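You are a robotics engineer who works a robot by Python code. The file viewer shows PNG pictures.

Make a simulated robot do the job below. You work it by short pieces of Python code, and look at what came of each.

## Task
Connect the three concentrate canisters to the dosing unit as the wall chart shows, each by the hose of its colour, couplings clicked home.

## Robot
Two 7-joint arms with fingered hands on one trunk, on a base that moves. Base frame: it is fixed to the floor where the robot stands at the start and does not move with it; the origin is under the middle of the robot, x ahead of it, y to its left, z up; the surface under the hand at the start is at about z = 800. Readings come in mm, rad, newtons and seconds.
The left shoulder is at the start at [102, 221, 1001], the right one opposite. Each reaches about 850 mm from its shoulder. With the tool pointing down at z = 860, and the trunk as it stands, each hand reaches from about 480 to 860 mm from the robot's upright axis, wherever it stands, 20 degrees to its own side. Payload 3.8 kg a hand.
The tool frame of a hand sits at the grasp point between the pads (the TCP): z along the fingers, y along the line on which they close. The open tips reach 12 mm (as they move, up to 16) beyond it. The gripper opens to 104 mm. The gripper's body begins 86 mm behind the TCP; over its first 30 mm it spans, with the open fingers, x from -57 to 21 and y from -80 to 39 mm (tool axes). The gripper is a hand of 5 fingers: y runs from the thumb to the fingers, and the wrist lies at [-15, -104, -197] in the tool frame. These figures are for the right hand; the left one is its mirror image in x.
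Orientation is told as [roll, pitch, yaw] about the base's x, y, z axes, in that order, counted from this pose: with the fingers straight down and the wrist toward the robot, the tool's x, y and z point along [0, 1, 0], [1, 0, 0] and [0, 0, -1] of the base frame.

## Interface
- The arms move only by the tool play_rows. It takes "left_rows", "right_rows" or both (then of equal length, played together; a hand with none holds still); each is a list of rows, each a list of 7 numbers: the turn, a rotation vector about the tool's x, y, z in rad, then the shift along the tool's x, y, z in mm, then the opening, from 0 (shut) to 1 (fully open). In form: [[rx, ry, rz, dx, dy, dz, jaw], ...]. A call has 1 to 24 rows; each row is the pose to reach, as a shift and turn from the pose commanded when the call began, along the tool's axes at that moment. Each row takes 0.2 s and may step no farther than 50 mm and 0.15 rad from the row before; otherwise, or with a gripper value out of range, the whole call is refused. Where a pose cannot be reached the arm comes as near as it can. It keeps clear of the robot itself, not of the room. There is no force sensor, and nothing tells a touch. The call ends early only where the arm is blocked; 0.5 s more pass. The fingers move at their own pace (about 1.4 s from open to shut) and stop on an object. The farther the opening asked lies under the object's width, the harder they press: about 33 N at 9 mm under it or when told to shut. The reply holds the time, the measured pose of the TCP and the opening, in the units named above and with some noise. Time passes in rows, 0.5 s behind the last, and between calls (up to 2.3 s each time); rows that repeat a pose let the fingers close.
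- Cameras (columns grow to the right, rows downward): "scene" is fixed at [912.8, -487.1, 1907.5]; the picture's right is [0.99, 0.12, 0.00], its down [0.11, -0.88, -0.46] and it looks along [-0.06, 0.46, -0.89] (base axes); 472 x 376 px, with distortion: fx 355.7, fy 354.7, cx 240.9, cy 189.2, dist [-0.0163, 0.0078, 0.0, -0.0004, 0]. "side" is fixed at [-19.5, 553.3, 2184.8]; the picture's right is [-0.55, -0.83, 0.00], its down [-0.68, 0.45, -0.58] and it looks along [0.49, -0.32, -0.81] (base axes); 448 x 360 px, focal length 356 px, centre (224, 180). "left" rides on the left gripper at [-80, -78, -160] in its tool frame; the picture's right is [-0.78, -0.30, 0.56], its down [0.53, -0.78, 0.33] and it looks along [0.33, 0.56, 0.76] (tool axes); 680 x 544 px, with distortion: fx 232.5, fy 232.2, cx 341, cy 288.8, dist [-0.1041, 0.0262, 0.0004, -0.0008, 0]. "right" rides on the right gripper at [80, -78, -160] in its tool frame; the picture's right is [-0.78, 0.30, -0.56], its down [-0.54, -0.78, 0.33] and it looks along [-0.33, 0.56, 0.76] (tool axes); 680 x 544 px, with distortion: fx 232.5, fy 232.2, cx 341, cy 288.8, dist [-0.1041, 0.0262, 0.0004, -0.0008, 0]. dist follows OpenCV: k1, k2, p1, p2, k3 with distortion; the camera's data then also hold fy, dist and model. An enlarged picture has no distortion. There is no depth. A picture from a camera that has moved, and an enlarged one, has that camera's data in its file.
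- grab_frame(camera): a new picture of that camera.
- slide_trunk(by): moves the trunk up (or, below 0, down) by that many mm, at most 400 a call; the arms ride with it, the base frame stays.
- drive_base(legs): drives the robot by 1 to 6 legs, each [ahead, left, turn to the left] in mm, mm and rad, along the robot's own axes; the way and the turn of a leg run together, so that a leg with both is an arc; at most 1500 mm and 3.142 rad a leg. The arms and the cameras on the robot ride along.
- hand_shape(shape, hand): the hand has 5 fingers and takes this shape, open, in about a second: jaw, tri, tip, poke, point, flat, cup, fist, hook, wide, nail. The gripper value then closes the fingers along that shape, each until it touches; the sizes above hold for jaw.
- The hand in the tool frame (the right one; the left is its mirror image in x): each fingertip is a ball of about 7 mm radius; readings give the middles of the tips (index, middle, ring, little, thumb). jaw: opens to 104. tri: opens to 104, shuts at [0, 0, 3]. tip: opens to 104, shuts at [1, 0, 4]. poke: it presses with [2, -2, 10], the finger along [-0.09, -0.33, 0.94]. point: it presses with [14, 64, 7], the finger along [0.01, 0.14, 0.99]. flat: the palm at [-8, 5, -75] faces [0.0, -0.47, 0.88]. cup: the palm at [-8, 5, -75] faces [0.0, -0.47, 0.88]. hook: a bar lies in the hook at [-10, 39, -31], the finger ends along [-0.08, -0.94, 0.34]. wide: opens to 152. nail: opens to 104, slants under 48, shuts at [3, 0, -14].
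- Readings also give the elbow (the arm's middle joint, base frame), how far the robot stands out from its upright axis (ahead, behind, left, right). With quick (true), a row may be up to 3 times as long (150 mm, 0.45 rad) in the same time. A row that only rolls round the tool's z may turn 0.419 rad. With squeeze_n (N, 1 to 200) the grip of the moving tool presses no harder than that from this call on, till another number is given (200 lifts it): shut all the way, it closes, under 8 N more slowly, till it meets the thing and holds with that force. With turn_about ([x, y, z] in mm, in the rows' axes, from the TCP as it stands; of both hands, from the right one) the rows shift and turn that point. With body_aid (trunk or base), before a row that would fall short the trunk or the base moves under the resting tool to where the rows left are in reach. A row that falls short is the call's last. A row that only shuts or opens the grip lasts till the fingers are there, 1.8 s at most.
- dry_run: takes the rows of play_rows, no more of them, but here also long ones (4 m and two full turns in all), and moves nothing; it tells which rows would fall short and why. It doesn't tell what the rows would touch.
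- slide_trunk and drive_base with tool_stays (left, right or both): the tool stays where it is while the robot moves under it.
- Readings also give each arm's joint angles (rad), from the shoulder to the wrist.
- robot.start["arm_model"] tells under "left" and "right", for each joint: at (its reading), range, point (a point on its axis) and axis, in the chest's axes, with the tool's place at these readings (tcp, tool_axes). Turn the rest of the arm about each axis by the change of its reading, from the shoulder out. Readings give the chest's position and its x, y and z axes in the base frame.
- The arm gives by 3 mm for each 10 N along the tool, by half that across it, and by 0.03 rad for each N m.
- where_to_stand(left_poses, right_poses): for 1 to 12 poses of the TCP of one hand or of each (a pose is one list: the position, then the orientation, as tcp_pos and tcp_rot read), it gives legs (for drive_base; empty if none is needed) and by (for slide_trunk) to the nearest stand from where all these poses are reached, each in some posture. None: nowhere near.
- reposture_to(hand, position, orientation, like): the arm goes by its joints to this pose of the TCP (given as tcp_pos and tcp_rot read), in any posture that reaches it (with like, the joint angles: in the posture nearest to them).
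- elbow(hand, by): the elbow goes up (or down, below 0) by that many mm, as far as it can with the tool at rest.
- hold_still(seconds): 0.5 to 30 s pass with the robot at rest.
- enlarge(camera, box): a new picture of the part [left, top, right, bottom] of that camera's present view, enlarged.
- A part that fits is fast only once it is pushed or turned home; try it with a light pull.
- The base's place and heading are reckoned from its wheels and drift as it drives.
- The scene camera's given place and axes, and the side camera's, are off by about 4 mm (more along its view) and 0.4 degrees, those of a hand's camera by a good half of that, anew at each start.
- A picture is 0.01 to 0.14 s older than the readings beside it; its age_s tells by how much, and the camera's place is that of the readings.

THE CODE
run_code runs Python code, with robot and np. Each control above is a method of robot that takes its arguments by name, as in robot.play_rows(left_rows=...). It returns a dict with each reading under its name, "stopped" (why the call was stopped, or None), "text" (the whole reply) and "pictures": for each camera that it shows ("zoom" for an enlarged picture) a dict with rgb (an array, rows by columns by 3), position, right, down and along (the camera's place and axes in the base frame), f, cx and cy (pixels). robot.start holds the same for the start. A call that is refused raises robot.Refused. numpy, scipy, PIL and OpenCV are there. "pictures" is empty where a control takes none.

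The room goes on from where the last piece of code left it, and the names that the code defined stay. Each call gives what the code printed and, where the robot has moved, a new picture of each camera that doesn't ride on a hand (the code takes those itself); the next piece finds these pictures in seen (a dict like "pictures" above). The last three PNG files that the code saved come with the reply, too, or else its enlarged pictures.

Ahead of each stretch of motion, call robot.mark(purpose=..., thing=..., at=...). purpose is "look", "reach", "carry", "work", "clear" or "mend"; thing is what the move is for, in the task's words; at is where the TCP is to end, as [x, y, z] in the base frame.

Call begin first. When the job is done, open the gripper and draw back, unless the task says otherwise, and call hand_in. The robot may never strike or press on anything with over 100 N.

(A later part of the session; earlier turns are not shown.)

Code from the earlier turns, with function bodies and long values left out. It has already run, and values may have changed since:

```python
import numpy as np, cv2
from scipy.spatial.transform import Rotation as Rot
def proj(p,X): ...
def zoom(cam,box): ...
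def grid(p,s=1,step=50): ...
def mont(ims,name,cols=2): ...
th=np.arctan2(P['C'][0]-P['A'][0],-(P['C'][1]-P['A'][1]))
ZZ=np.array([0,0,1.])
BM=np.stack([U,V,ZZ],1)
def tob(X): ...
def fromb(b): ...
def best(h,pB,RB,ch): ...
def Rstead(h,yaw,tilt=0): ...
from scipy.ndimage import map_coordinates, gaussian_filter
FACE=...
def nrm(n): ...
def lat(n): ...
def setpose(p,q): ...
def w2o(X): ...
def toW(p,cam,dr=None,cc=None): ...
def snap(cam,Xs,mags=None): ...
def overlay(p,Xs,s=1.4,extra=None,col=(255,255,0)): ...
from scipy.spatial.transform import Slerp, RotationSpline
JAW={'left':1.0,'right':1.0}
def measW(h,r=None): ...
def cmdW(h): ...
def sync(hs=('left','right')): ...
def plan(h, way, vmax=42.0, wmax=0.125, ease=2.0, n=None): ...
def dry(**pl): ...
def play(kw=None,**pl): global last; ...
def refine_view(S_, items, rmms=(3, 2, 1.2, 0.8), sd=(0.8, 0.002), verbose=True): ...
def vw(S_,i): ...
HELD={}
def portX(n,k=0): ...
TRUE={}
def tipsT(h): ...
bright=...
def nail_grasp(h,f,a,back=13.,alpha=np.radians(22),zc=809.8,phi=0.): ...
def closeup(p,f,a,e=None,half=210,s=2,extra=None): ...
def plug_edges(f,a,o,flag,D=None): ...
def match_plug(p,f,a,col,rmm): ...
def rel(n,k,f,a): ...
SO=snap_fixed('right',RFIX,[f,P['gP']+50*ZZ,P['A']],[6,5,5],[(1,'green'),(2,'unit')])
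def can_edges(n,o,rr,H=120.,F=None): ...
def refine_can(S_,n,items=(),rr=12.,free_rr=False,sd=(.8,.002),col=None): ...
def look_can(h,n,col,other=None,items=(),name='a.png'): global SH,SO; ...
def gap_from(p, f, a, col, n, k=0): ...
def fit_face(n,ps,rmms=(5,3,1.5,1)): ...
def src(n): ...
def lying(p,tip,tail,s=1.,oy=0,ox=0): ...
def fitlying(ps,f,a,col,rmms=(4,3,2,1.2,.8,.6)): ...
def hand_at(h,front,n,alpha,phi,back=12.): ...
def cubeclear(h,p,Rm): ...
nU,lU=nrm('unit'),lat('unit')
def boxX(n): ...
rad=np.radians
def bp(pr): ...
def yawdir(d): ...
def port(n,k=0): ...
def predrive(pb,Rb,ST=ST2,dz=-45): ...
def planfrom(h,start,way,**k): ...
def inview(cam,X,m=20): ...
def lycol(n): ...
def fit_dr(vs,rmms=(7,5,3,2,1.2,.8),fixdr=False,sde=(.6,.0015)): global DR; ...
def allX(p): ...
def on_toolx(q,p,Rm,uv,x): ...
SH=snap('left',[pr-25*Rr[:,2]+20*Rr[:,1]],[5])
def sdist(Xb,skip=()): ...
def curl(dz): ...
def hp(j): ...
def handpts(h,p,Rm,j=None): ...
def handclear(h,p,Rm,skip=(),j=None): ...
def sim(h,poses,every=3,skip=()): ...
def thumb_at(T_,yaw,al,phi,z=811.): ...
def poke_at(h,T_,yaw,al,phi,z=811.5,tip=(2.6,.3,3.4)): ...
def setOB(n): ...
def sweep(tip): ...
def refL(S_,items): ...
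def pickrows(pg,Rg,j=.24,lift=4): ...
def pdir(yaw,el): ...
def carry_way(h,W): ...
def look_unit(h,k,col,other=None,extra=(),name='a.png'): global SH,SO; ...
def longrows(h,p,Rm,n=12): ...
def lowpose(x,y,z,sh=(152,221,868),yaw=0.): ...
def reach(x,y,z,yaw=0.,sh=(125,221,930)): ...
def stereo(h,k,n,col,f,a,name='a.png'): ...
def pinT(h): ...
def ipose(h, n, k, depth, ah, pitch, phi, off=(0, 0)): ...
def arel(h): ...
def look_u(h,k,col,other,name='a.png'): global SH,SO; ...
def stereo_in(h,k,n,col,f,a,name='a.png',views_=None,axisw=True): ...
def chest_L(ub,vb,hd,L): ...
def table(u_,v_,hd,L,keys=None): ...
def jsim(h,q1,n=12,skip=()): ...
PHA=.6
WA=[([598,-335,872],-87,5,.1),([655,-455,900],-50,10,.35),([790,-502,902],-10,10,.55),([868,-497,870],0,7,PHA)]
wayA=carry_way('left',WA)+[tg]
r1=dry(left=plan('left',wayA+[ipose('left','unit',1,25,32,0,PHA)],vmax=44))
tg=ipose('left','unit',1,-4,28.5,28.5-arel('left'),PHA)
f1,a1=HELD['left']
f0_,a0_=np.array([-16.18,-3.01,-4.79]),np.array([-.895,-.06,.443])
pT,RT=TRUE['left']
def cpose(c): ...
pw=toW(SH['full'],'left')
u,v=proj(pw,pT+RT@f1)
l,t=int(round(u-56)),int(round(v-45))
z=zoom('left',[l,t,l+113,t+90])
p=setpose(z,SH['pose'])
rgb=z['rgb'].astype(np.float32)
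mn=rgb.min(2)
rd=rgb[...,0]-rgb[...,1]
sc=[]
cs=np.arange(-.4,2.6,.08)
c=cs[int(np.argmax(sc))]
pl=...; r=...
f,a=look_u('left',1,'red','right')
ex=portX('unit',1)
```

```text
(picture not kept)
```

```python
f,a=stereo_in('left',1,'unit','red',port('unit',1)-9.3*nU,pdir(-2,0))
T_=tipsT('left'); Rm=TRUE['left'][1]; y=Rm[:,1]; up=np.cross(a,y); up*=np.sign(up[2]); print('tips s,y,up',((T_-f)@np.stack([a,y,up],1))[[0,4]]); print(cubeclear('left',*TRUE['left']))
```

```text
plug fit n [46, 28] med 0.22 sd [0.07 0.09 0.32 0.27 0.82]
held: front [-12.08  -3.62  -2.06] axis [-0.82 -0.08  0.57] alpha 34.6 axis at x=0 [ -2.44 -10.45]
   front vs port (in,left,up) [-9.43  0.54  0.07] tip [ 4.56 -0.07 -0.06] yaw -2.5 elev -0.5
tips s,y,up [[-14.83  14.62   3.79]
 [-14.11 -10.58   4.96]]
(np.float64(20.284169595276577), 'unit')
at 164 s; pictures: a.png
```

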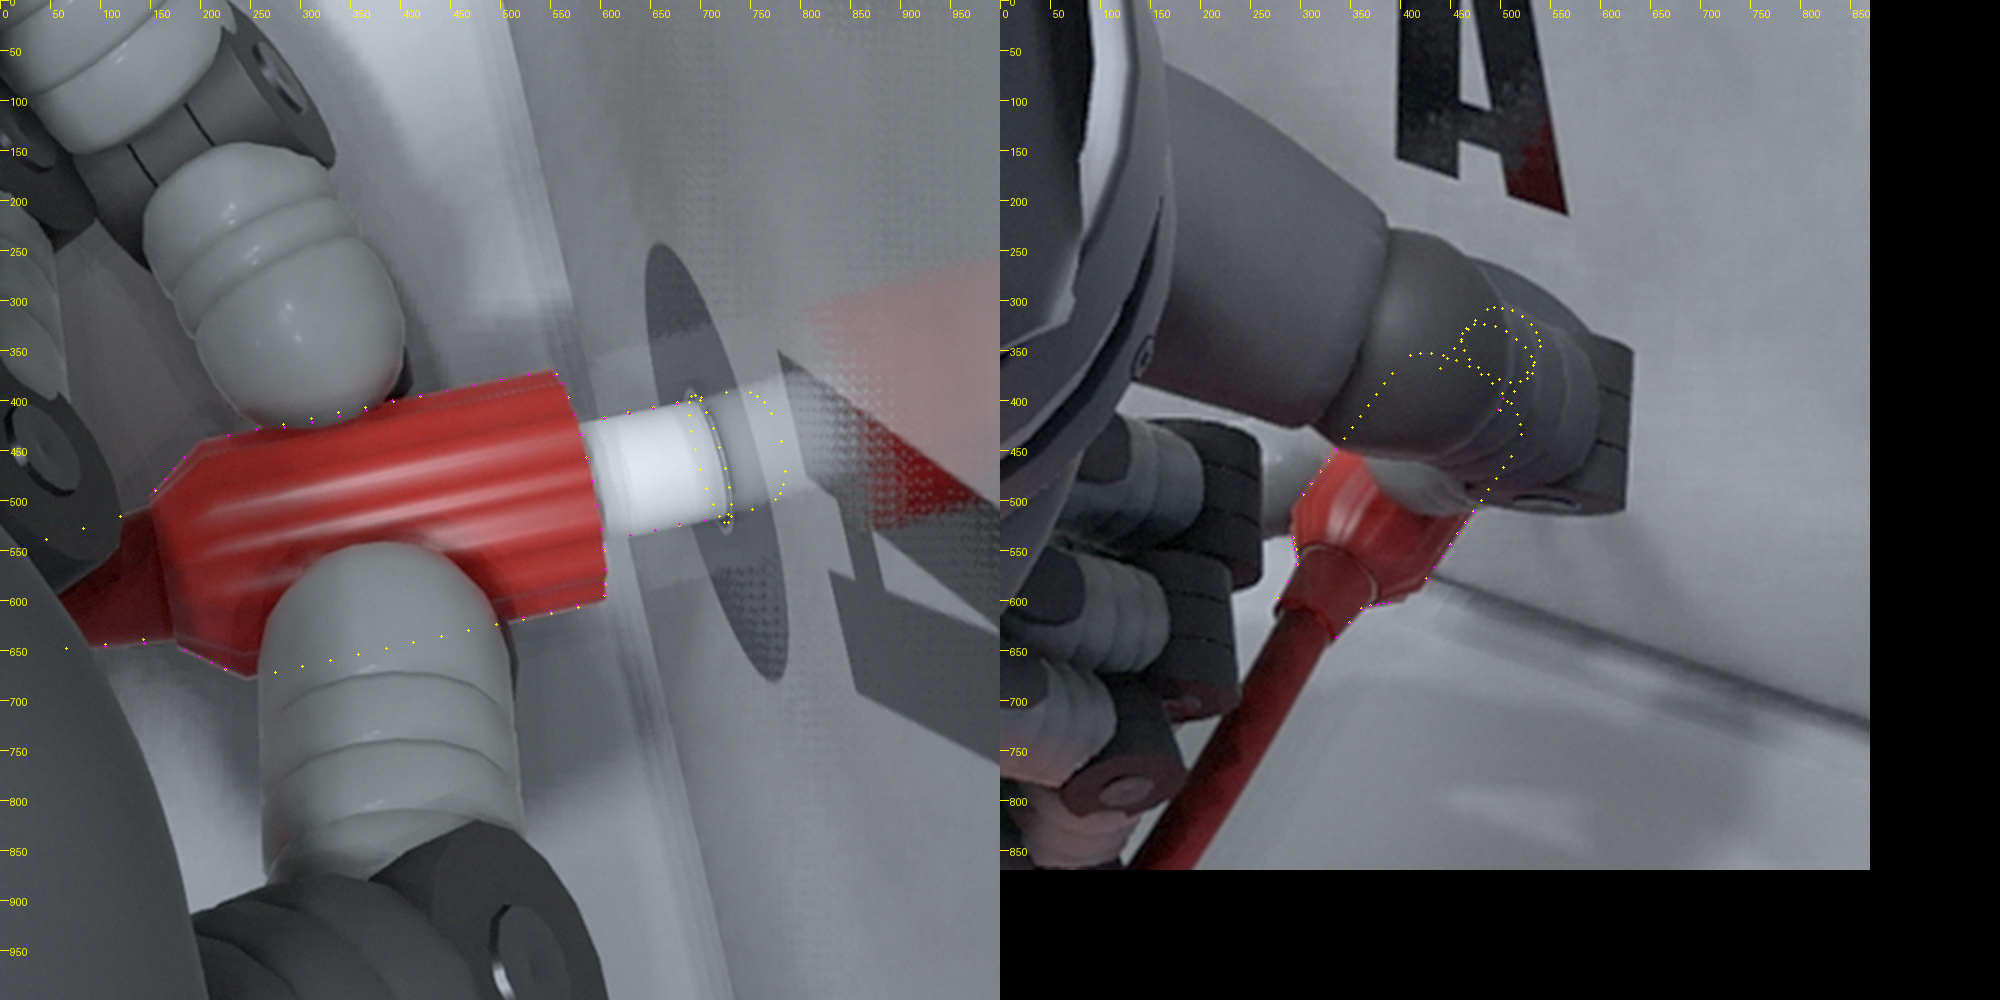

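```python
p0,Rc=cmdW('left')
r=play(dict(squeeze_n=20),left=[(p0+d*nU+dl*lU+du*up,Rc,0.) for d,dl,du in((0.5,-.5,0),(2.5,-.8,0),(5.5,-.8,-.4),(8.5,-.8,-.9),(11,-.8,-1.3))]); print(r['left_fingertips'])
def tipsrel(h,f,a):
    T_=tipsT(h); y=TRUE[h][1][:,1]; up=np.cross(a,y); up*=np.sign(up[2]); print('tips s,y,up',((T_-f)@np.stack([a,y,up],1))[[0,4]],'camera',cubeclear(h,*TRUE[h]))
f,a=look_u('left',1,'red','right'); g=(f-port('unit',1))@nU
f,a=stereo_in('left',1,'unit','red',port('unit',1)+(g-1.5)*nU,nU.copy()); tipsrel('left',f,a)
```

```text
left t 165.4 bench [ 944.22 -500.29  841.27] err [-4.73 -2.22 -1.56] rot err mrad [1.22 0.92 6.36] w 7.6 q [0.979, -0.093, -1.218, 0.778, 0.421, -1.281, 3.019] elbow [ 627.53 -255.43 1112.07]
chest [457.8, -206.4, 1274.5] [0.9555, 0.2933, -0.0327] ["left joints allow a turn about the tool's z of: [3.142, -0.873]"]
[[-4.7, 11.7, -11.7], [7.7, -2.5, -58.3], [25.0, -5.3, -64.3], [36.8, -5.8, -70.4], [0.5, -11.6, -16.2]]
left view shift [-1.02  0.55  2.  ] mrad [-0.53 -0.18 -0.09] n 114 med px 0.07
left located [ 945.13 -498.52  843.11] vs cmd [-3.82 -0.45  0.27] mrad [2.99 1.57 4.14] vs reading [0.91 1.77 1.84]
if not slipped:   front vs port (in,left,up) [-2.28 -1.44 -0.73] tip [11.71 -1.99 -0.88] yaw -2.2 elev -0.6
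right view shift [0.6  0.39 0.32] mrad [ 1.65 -0.08 -0.19] n 55 med px 0.12
plug fit n [34, 27] med 0.27 sd [0.08 0.11 0.38 0.34 0.9 ]
held: front [-10.28  -2.18  -4.57] axis [-0.85 -0.1   0.51] alpha 30.8 axis at x=0 [ -0.98 -10.73]
   front vs port (in,left,up) [-5.24  0.25 -0.53] tip [8.73 0.02 0.24] yaw -1.0 elev 3.2
tips s,y,up [[ -9.78  13.88   3.23]
 [-14.21  -9.42   4.42]] camera (np.float64(13.089931061455502), 'unit')
at 165 s; pictures: scene, side, a.png
```

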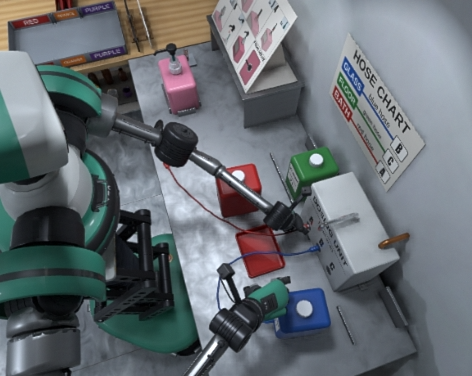

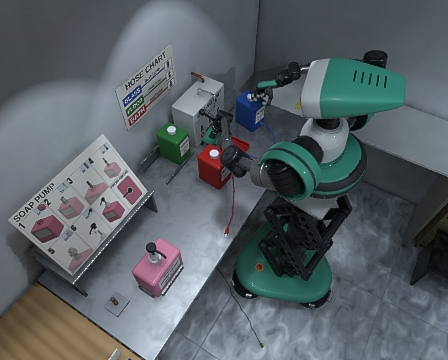

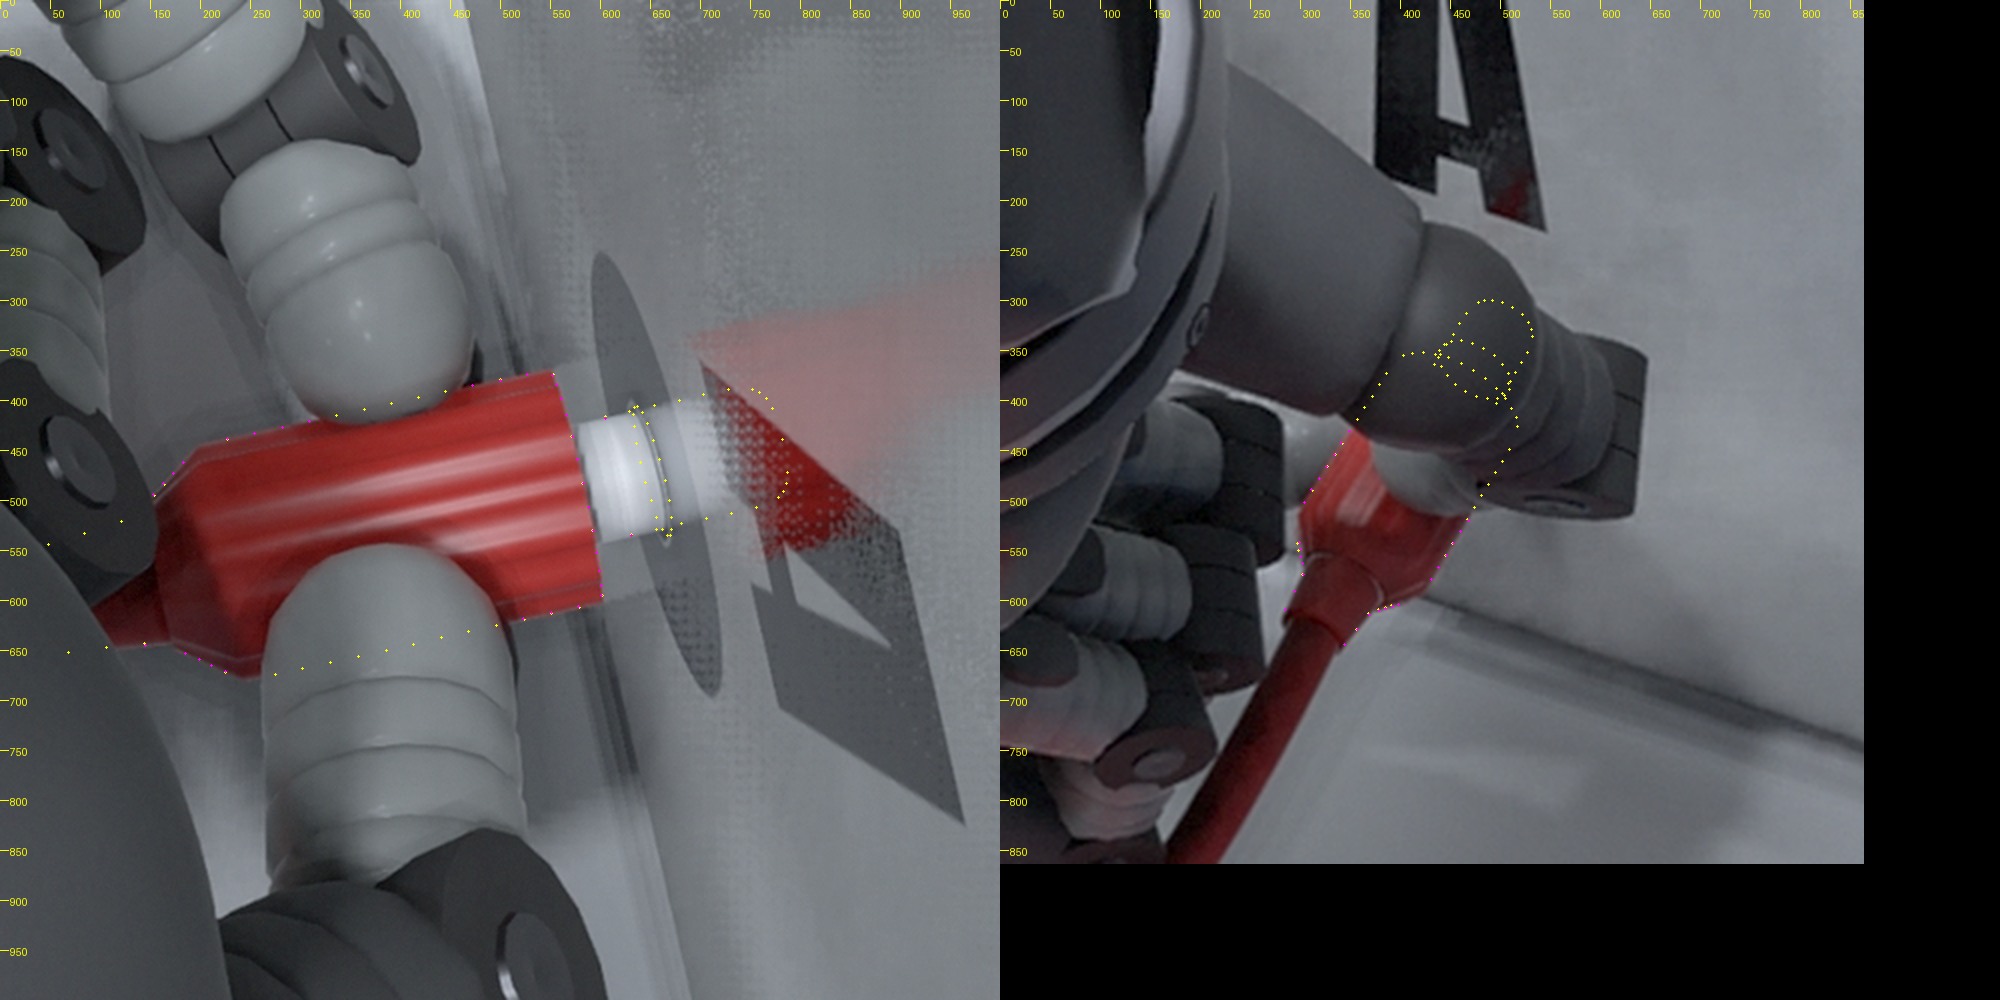

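```python
p0,Rc=cmdW('left')
r=play(dict(squeeze_n=32),left=[(p0+d*nU+du*up,Rc,0.) for d,du in((1,.2),(4,.3),(7,.3),(10,.2))]); print(r['left_fingertips'])
f,a=look_u('left',1,'red','right'); g=(f-port('unit',1))@nU
f,a=stereo_in('left',1,'unit','red',port('unit',1)+min(g-1.5,0)*nU,nU.copy()); tipsrel('left',f,a)
```

```text
left t 166.4 bench [ 951.41 -501.16  843.37] err [-3.73 -2.77  0.1 ] rot err mrad [-0.93  1.88 -1.48] w 7.2 q [1.016, -0.115, -1.262, 0.709, 0.478, -1.244, 3.011] elbow [ 633.08 -260.84 1122.27]
chest [457.4, -206.9, 1274.7] [0.9555, 0.2933, -0.0314] ["left joints allow a turn about the tool's z of: [2.967, -0.524]"]
[[-2.3, 12.3, -11.7], [7.7, -2.5, -58.3], [25.0, -5.3, -64.3], [36.8, -5.8, -70.4], [0.5, -11.6, -16.2]]
left view shift [-0.22  2.06  0.8 ] mrad [0.14 0.21 0.44] n 110 med px 0.08
left located [ 951.54 -499.03  843.54] vs cmd [-3.6  -0.63  0.27] mrad [-1.98  2.77 -1.41] vs reading [0.12 2.14 0.18]
if not slipped:   front vs port (in,left,up) [ 1.19 -0.25 -0.12] tip [15.17 -0.51  0.61] yaw -1.0 elev 3.0
right view shift [0.41 0.38 0.38] mrad [ 1.37 -0.62 -0.72] n 58 med px 0.09
plug fit n [19, 30] med 0.32 sd [0.14 0.14 0.44 0.43 1.26]
held: front [-9.1  -1.86 -5.38] axis [-0.86 -0.08  0.51] alpha 30.5 axis at x=0 [ -1.04 -10.76]
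   front vs port (in,left,up) [-0.25 -0.02 -0.22] tip [13.73  0.04  0.4 ] yaw 0.3 elev 2.6
tips s,y,up [[-10.12  14.16   1.98]
 [-12.98  -9.74   4.42]] camera (np.float64(6.900378719332091), 'unit')
at 166 s; pictures: scene, side, a.png
```

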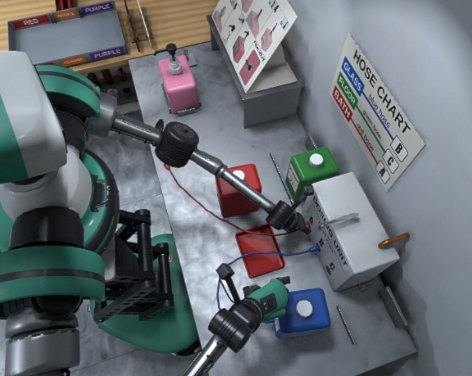

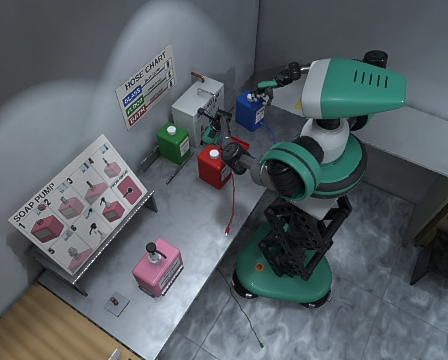

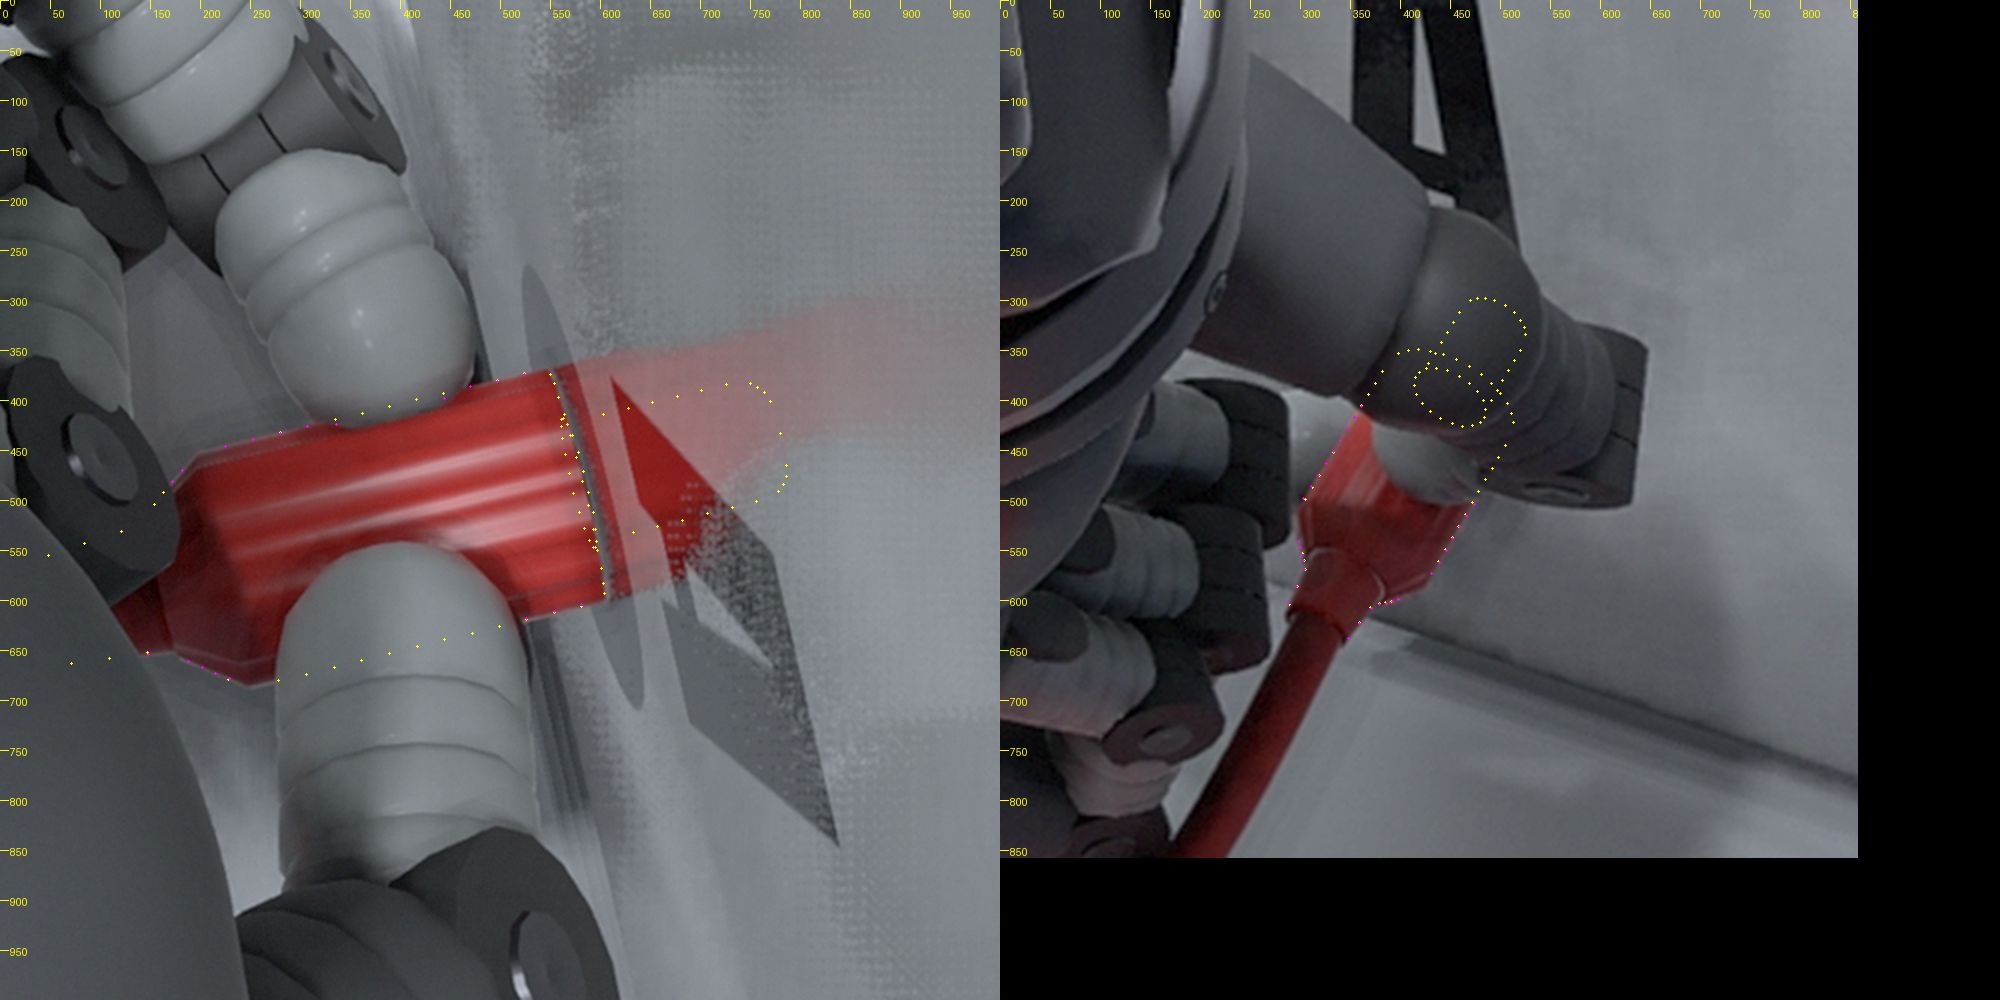

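```python
p0,Rc=cmdW('left')
robot.mark(purpose='work',thing='light pull on the red coupling at port A',at=[float(a_) for a_ in w2o(p0-5*nU)])
r=play(left=[(p0-d*nU+du*up,Rc,0.) for d,du in((5,.3),(10,.5),(14,.5))]); print(r['left_fingertips'])
f,a=look_u('left',1,'red','right')
f,a=stereo_in('left',1,'unit','red',port('unit',1)-.4*nU,nU.copy()); tipsrel('left',f,a)
SD=snap('side',[fromb([600,-150,810])],[6]); SS=snap('scene',[fromb([600,-150,810])],[6])
mont([grid(vw(SD,0),1.6),grid(vw(SS,0),1.6)],'b.png')
```

```text
left t 167.4 bench [ 948.33 -499.97  842.77] err [10.78 -1.22 -1.18] rot err mrad [ 2.32 -4.94  0.77] w 5.0 q [0.983, -0.089, -1.22, 0.782, 0.421, -1.281, 3.018] elbow [ 629.8  -253.83 1115.77]
chest [461.9, -204.4, 1275.5] [0.9554, 0.2933, -0.035] ["left joints allow a turn about the tool's z of: [3.316, -0.873]"]
[[-3.2, 11.3, -11.5], [7.7, -2.5, -58.3], [25.0, -5.3, -64.3], [36.8, -5.8, -70.4], [-0.9, -11.7, -15.5]]
left view shift [-0.55  1.33  1.61] mrad [-0.42  0.16  0.25] n 110 med px 0.06
left located [ 949.69 -498.38  844.23] vs cmd [12.14  0.38  0.28] mrad [ 2.62 -5.06 -0.91] vs reading [1.36 1.59 1.47]
if not slipped:   front vs port (in,left,up) [-2.14  0.6   0.5 ] tip [11.85  0.65  1.2 ] yaw 0.2 elev 2.9
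right view shift [-0.2   0.37  0.2 ] mrad [ 0.71 -1.01 -2.09] n 57 med px 0.09
plug fit n [20, 28] med 0.22 sd [0.13 0.13 0.44 0.38 1.19]
held: front [-10.16  -2.16  -3.74] axis [-0.85 -0.06  0.53] alpha 31.8 axis at x=0 [ -1.44 -10.05]
   front vs port (in,left,up) [-0.34 -0.03 -0.04] tip [13.66  0.02  0.27] yaw 0.2 elev 1.2
tips s,y,up [[-10.8   13.46   2.91]
 [-13.47  -9.54   5.09]] camera (np.float64(9.661391853014967), 'unit')
at 167 s; pictures: scene, side, a.png, b.png
```

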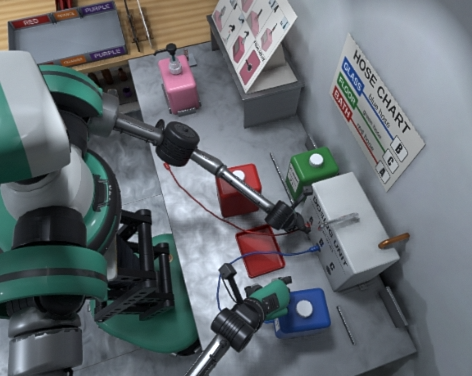

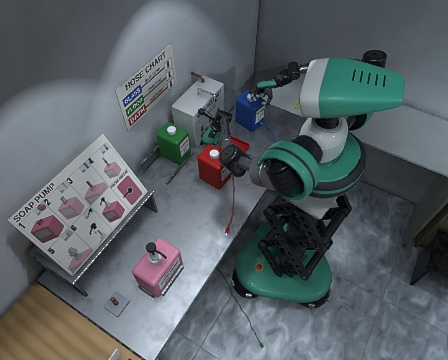

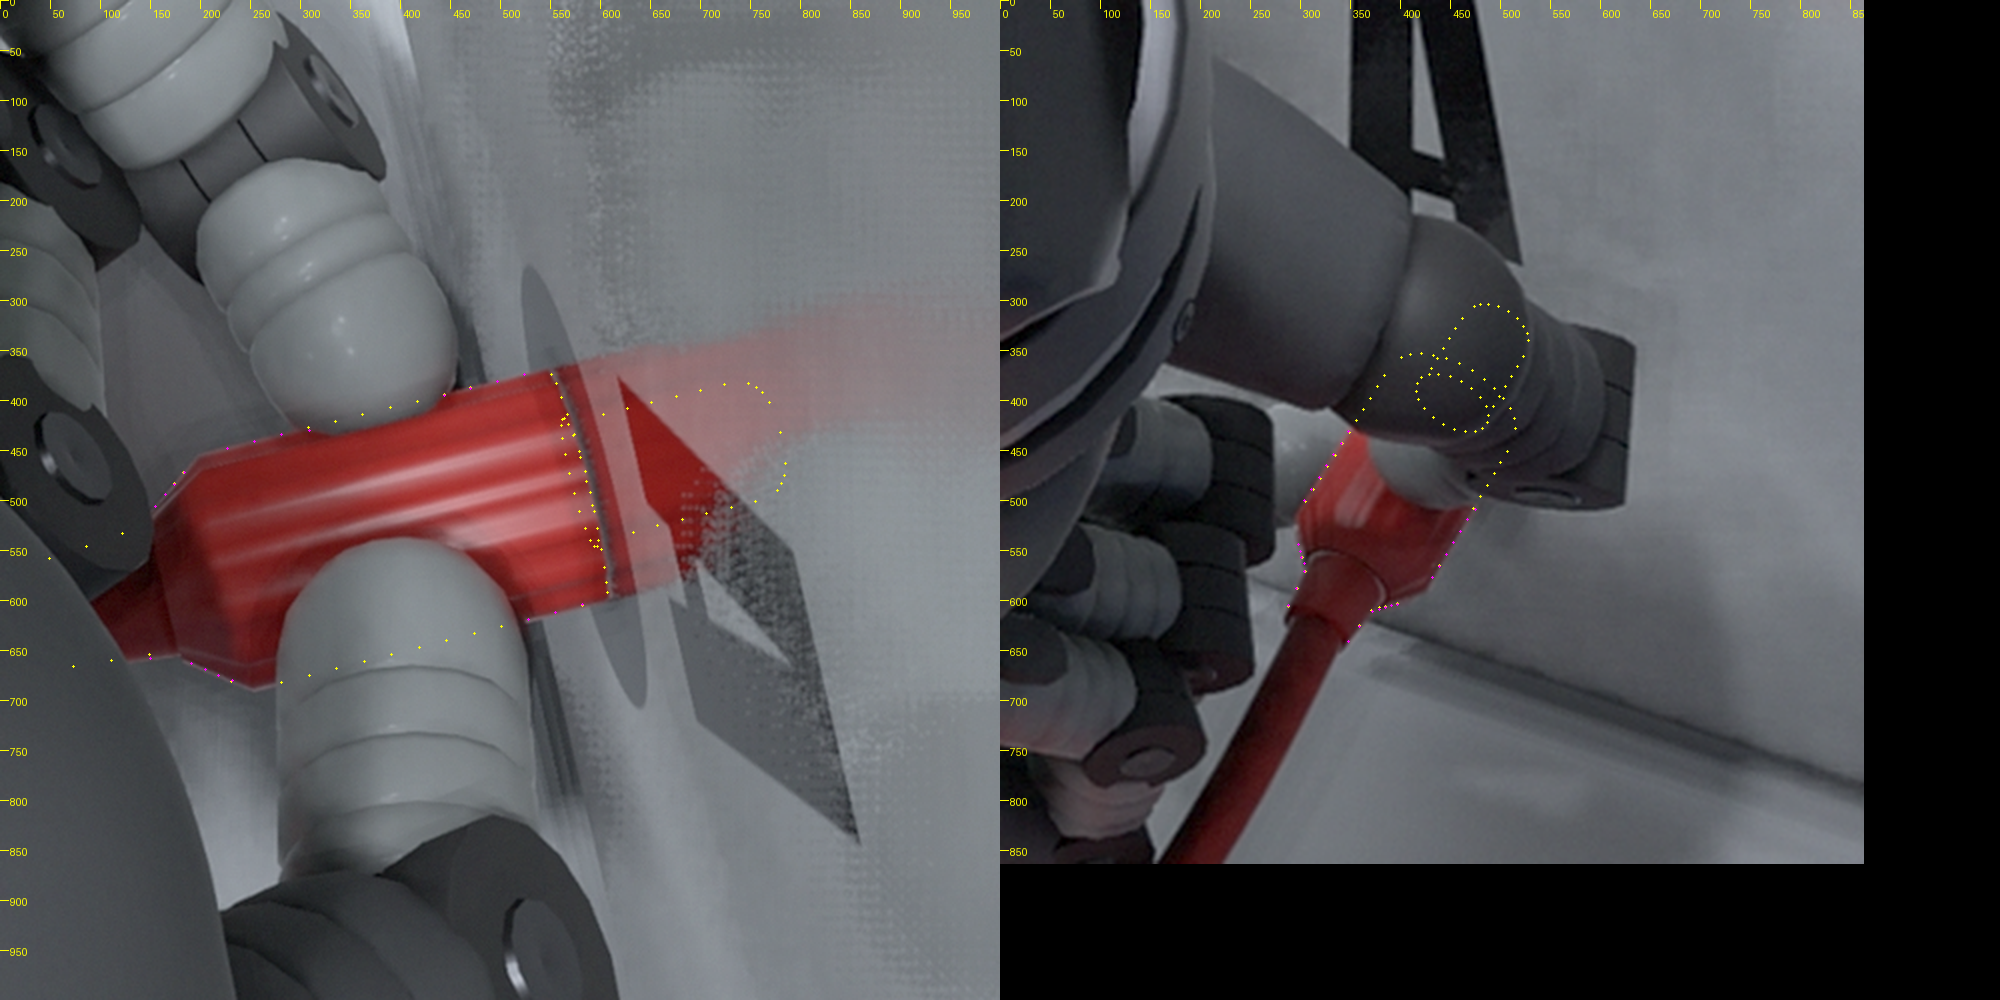

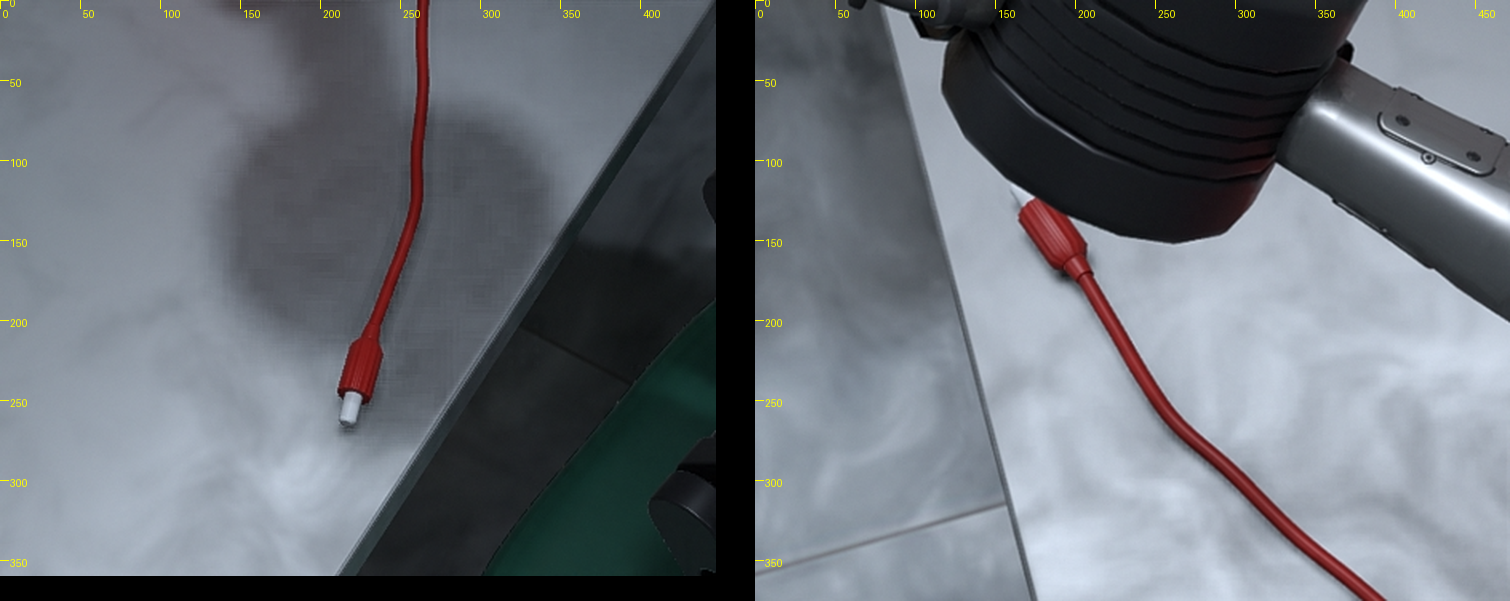

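```python
f,a=lying(vw(SD,0),(348,425),(372,325),1.6); LY={'redL':fitlying([vw(SD,0),vw(SS,0)],f,a,'red')}
pl0,Rl0=cmdW('left'); nR,lR=nrm('red'),lat('red')
RS=Rstead('left',FACE['red'][1]-np.pi/2); pS_=FACE['red'][0]+80*nR; pS_[2]=950
Rn=Rstead('left',th)
def via(R0_,R1_,t): return Slerp([0,1],Rot.from_matrix([R0_,R1_]))(t).as_matrix()
hl=[(pl0+3*nU,Rl0,0.),(pl0+3*nU,Rl0,.28)]
L_=planfrom('left',hl[-1],[(pl0-3*nU-28*Rl0[:,2],Rl0,.28),(fromb([875,-490,930]),via(Rl0,Rn,.15),.28),(fromb([835,-455,1030]),via(Rl0,Rn,.6),.3),(fromb([815,-400,1052]),Rn,.3),(pS_+105*ZZ,RS,.3)],wmax=.143,vmax=46,ease=1.2)
print(len(L_)); sim('left',L_,3,('bench',)); r=dry(left=(hl+L_)[1::2]+L_[-1:])
pg,Rg=nail_grasp('right',*LY['redL'],16,rad(25)); b=best('right',tob(pg),BM.T@Rg,chest_L(350,-386.7,-.1336,346)); print(b[0],b[1],b[3][3].round(),b[3][5].round())
```

```text
plug fit n [72, 60] med 0.35 sd [0.2  0.24 0.25 0.67 0.36]
    red front [ 574.73 -100.69  810.35] yaw 106.6
27
0 [ 940. -489.  855.] j0.28 e0.0 q [ 0.92 -0.02 -1.13  0.95  0.34 -1.37  3.  ] lim0.00 elb [ 629. -232. 1099.] arm 42 redcap hand (14, 'unit', 1)
3 [ 868. -489.  945.] j0.28 e0.0 q [ 0.95  0.17 -1.2   1.51  0.4  -1.72  2.79] lim0.21 elb [ 641. -178. 1104.] arm 83 redcap hand (41, 'red', 14)
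6 [ 846. -474. 1003.] j0.29 e0.0 q [ 1.08  0.28 -1.24  1.72  0.51 -1.82  2.44] lim0.19 elb [ 661. -149. 1137.] arm 125 redcap hand (59, 'red', 9)
9 [ 832. -450. 1034.] j0.30 e0.0 q [ 1.19  0.39 -1.28  1.85  0.6  -1.8   2.07] lim0.20 elb [ 671. -118. 1168.] arm 164 redcap hand (82, 'redcap', 11)
12 [ 820. -417. 1048.] j0.30 e0.0 q [ 1.27  0.53 -1.33  1.98  0.68 -1.73  1.68] lim0.28 elb [ 670.  -80. 1194.] arm 175 shelf hand (94, 'red', 0)
15 [ 812. -390. 1053.] j0.30 e0.0 q [ 1.31  0.7  -1.34  2.09  0.77 -1.53  1.28] lim0.42 elb [ 655.  -36. 1209.] arm 172 shelf hand (80, 'redcap', 1)
18 [ 804. -368. 1054.] j0.30 e0.0 q [ 1.29  0.9  -1.31  2.14  0.97 -1.21  0.8 ] lim0.37 elb [ 624.   15. 1219.] arm 170 pump hand (70, 'redcap', 1)
21 [ 798. -349. 1055.] j0.30 e0.0 q [ 1.29  1.01 -1.29  2.08  1.33 -1.02  0.17] lim0.43 elb [ 604.   39. 1227.] arm 164 pump hand (70, 'redcap', 1)
24 [ 793. -333. 1055.] j0.30 e0.0 q [ 1.28  1.01 -1.26  1.94  1.71 -1.08 -0.48] lim0.57 elb [ 604.   38. 1226.] arm 155 shelf hand (70, 'redcap', 1)
26 [ 791. -328. 1055.] j0.30 e0.0 q [ 1.28  0.97 -1.24  1.86  1.83 -1.18 -0.74] lim0.65 elb [ 611.   31. 1223.] arm 143 shelf hand (70, 'redcap', 0)
dry: [15] left hand would fall short: row 14, 15 (row 14: joint 6, 7 at its end (1 is at the shoulder); short by 5.0 mm and 3.089 rad; another posture of the arm reaches the last pose; with body_aid the robot looks for a place from which the rows are in reach)
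left fingertips at the last pose, as now bent (base frame): [[853.0, 20.0, 1065.0], [860.0, 36.0, 1111.0], [875.0, 45.0, 1118.0], [886.0, 50.0, 1123.0], [848.0, 43.0, 1068.0]]
0.920951129260718 [ 0.37 -0.13 -1.55  1.42 -0.17 -0.95  1.44] [ 444. -556. 1004.] [ 506. -235.  968.]
at 167 s; pictures: scene, side
```

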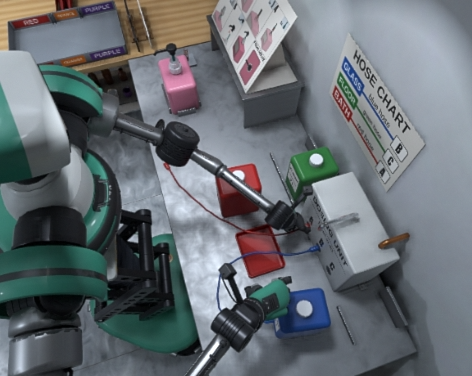

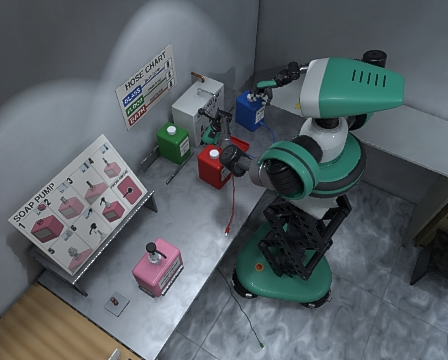

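```python
Rm_=Rstead('left',th+rad(-28))
L_=planfrom('left',hl[-1],[(pl0-3*nU-28*Rl0[:,2],Rl0,.28),(fromb([875,-490,930]),via(Rl0,Rn,.15),.28),(fromb([835,-455,1030]),via(Rl0,Rn,.6),.45),(fromb([812,-400,1056]),Rn,.6),(fromb([800,-370,1060]),Rm_,.7)],wmax=.14,vmax=45,ease=1.2)
print(len(L_)); r=dry(left=hl+L_)
if 'every row' in r['text']:
    robot.mark(purpose='reach',thing='red canister, to steady it',at=[float(a_) for a_ in w2o(pS_)])
    r=play(left=hl+L_); sync(['left'])
    print(handclear('left',*measW('left'),j=1.))
    last=robot.hand_shape(shape='wide',hand='left'); JAW['left']=1.; print(last['left_fingertips'])
    SR=snap('right',[port('unit',1)-10*nU,FACE['green'][0]+55*ZZ,FACE['red'][0]+55*ZZ],[6,5,3]); SD=snap('side',[FACE['red'][0]+40*ZZ,LY['redL'][0]],[6,6]); SS=snap('scene',[LY['redL'][0]],[6])
    refine_view(SR,[(0,'unit'),(1,'green')]); FACE['red']=fit_face('red',[vw(SD,0)]); setOB('red')
    LY['redL']=fitlying([vw(SD,1),vw(SS,0)],*LY['redL'],'red')
    mont([overlay(bright(vw(S_,i),1.3),allX(vw(S_,i)),s) for S_,i,s in((SR,0,1.1),(SR,-1,1.1),(SD,0,1.6),(SS,0,1.55))],'a.png')
```

```text
20
dry: [22] every row is in reach
left fingertips at the last pose, as now bent (base frame): [[889.0, -7.0, 1070.0], [877.0, 5.0, 1116.0], [875.0, 22.0, 1123.0], [874.0, 34.0, 1128.0], [866.0, -3.0, 1073.0]]
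left t 173.0 bench [ 795.7  -371.42 1059.57] err [-4.3  -1.42 -0.43] rot err mrad [-3.59 -0.36  0.08] w 73.8 q [1.293, 0.867, -1.302, 2.178, 0.904, -1.309, 0.951] elbow [ 626.61    8.1  1215.97]
chest [458.7, -204.6, 1274.3] [0.9554, 0.2932, -0.0338] ["left joints allow a turn about the tool's z of: [3.665, -2.094]"]
(61, 'redcap', 1)
[[-5.8, 81.7, -13.6], [12.0, 81.5, -11.9], [28.9, 78.9, -14.3], [46.7, 67.6, -28.0], [1.1, -82.6, -13.9]]
right view shift [0.69 1.9  0.08] mrad [ 2.96 -0.26 -0.8 ] n 134 med px 0.12
red moved (in,left) [ 0.09 -0.03] deg 0.04 n 80 med 0.09
plug fit n [69, 71] med 0.33 sd [0.19 0.22 0.25 0.63 0.36]
    red front [ 574.68 -100.64  810.35] yaw 106.7
at 174 s; pictures: scene, side, a.png
```

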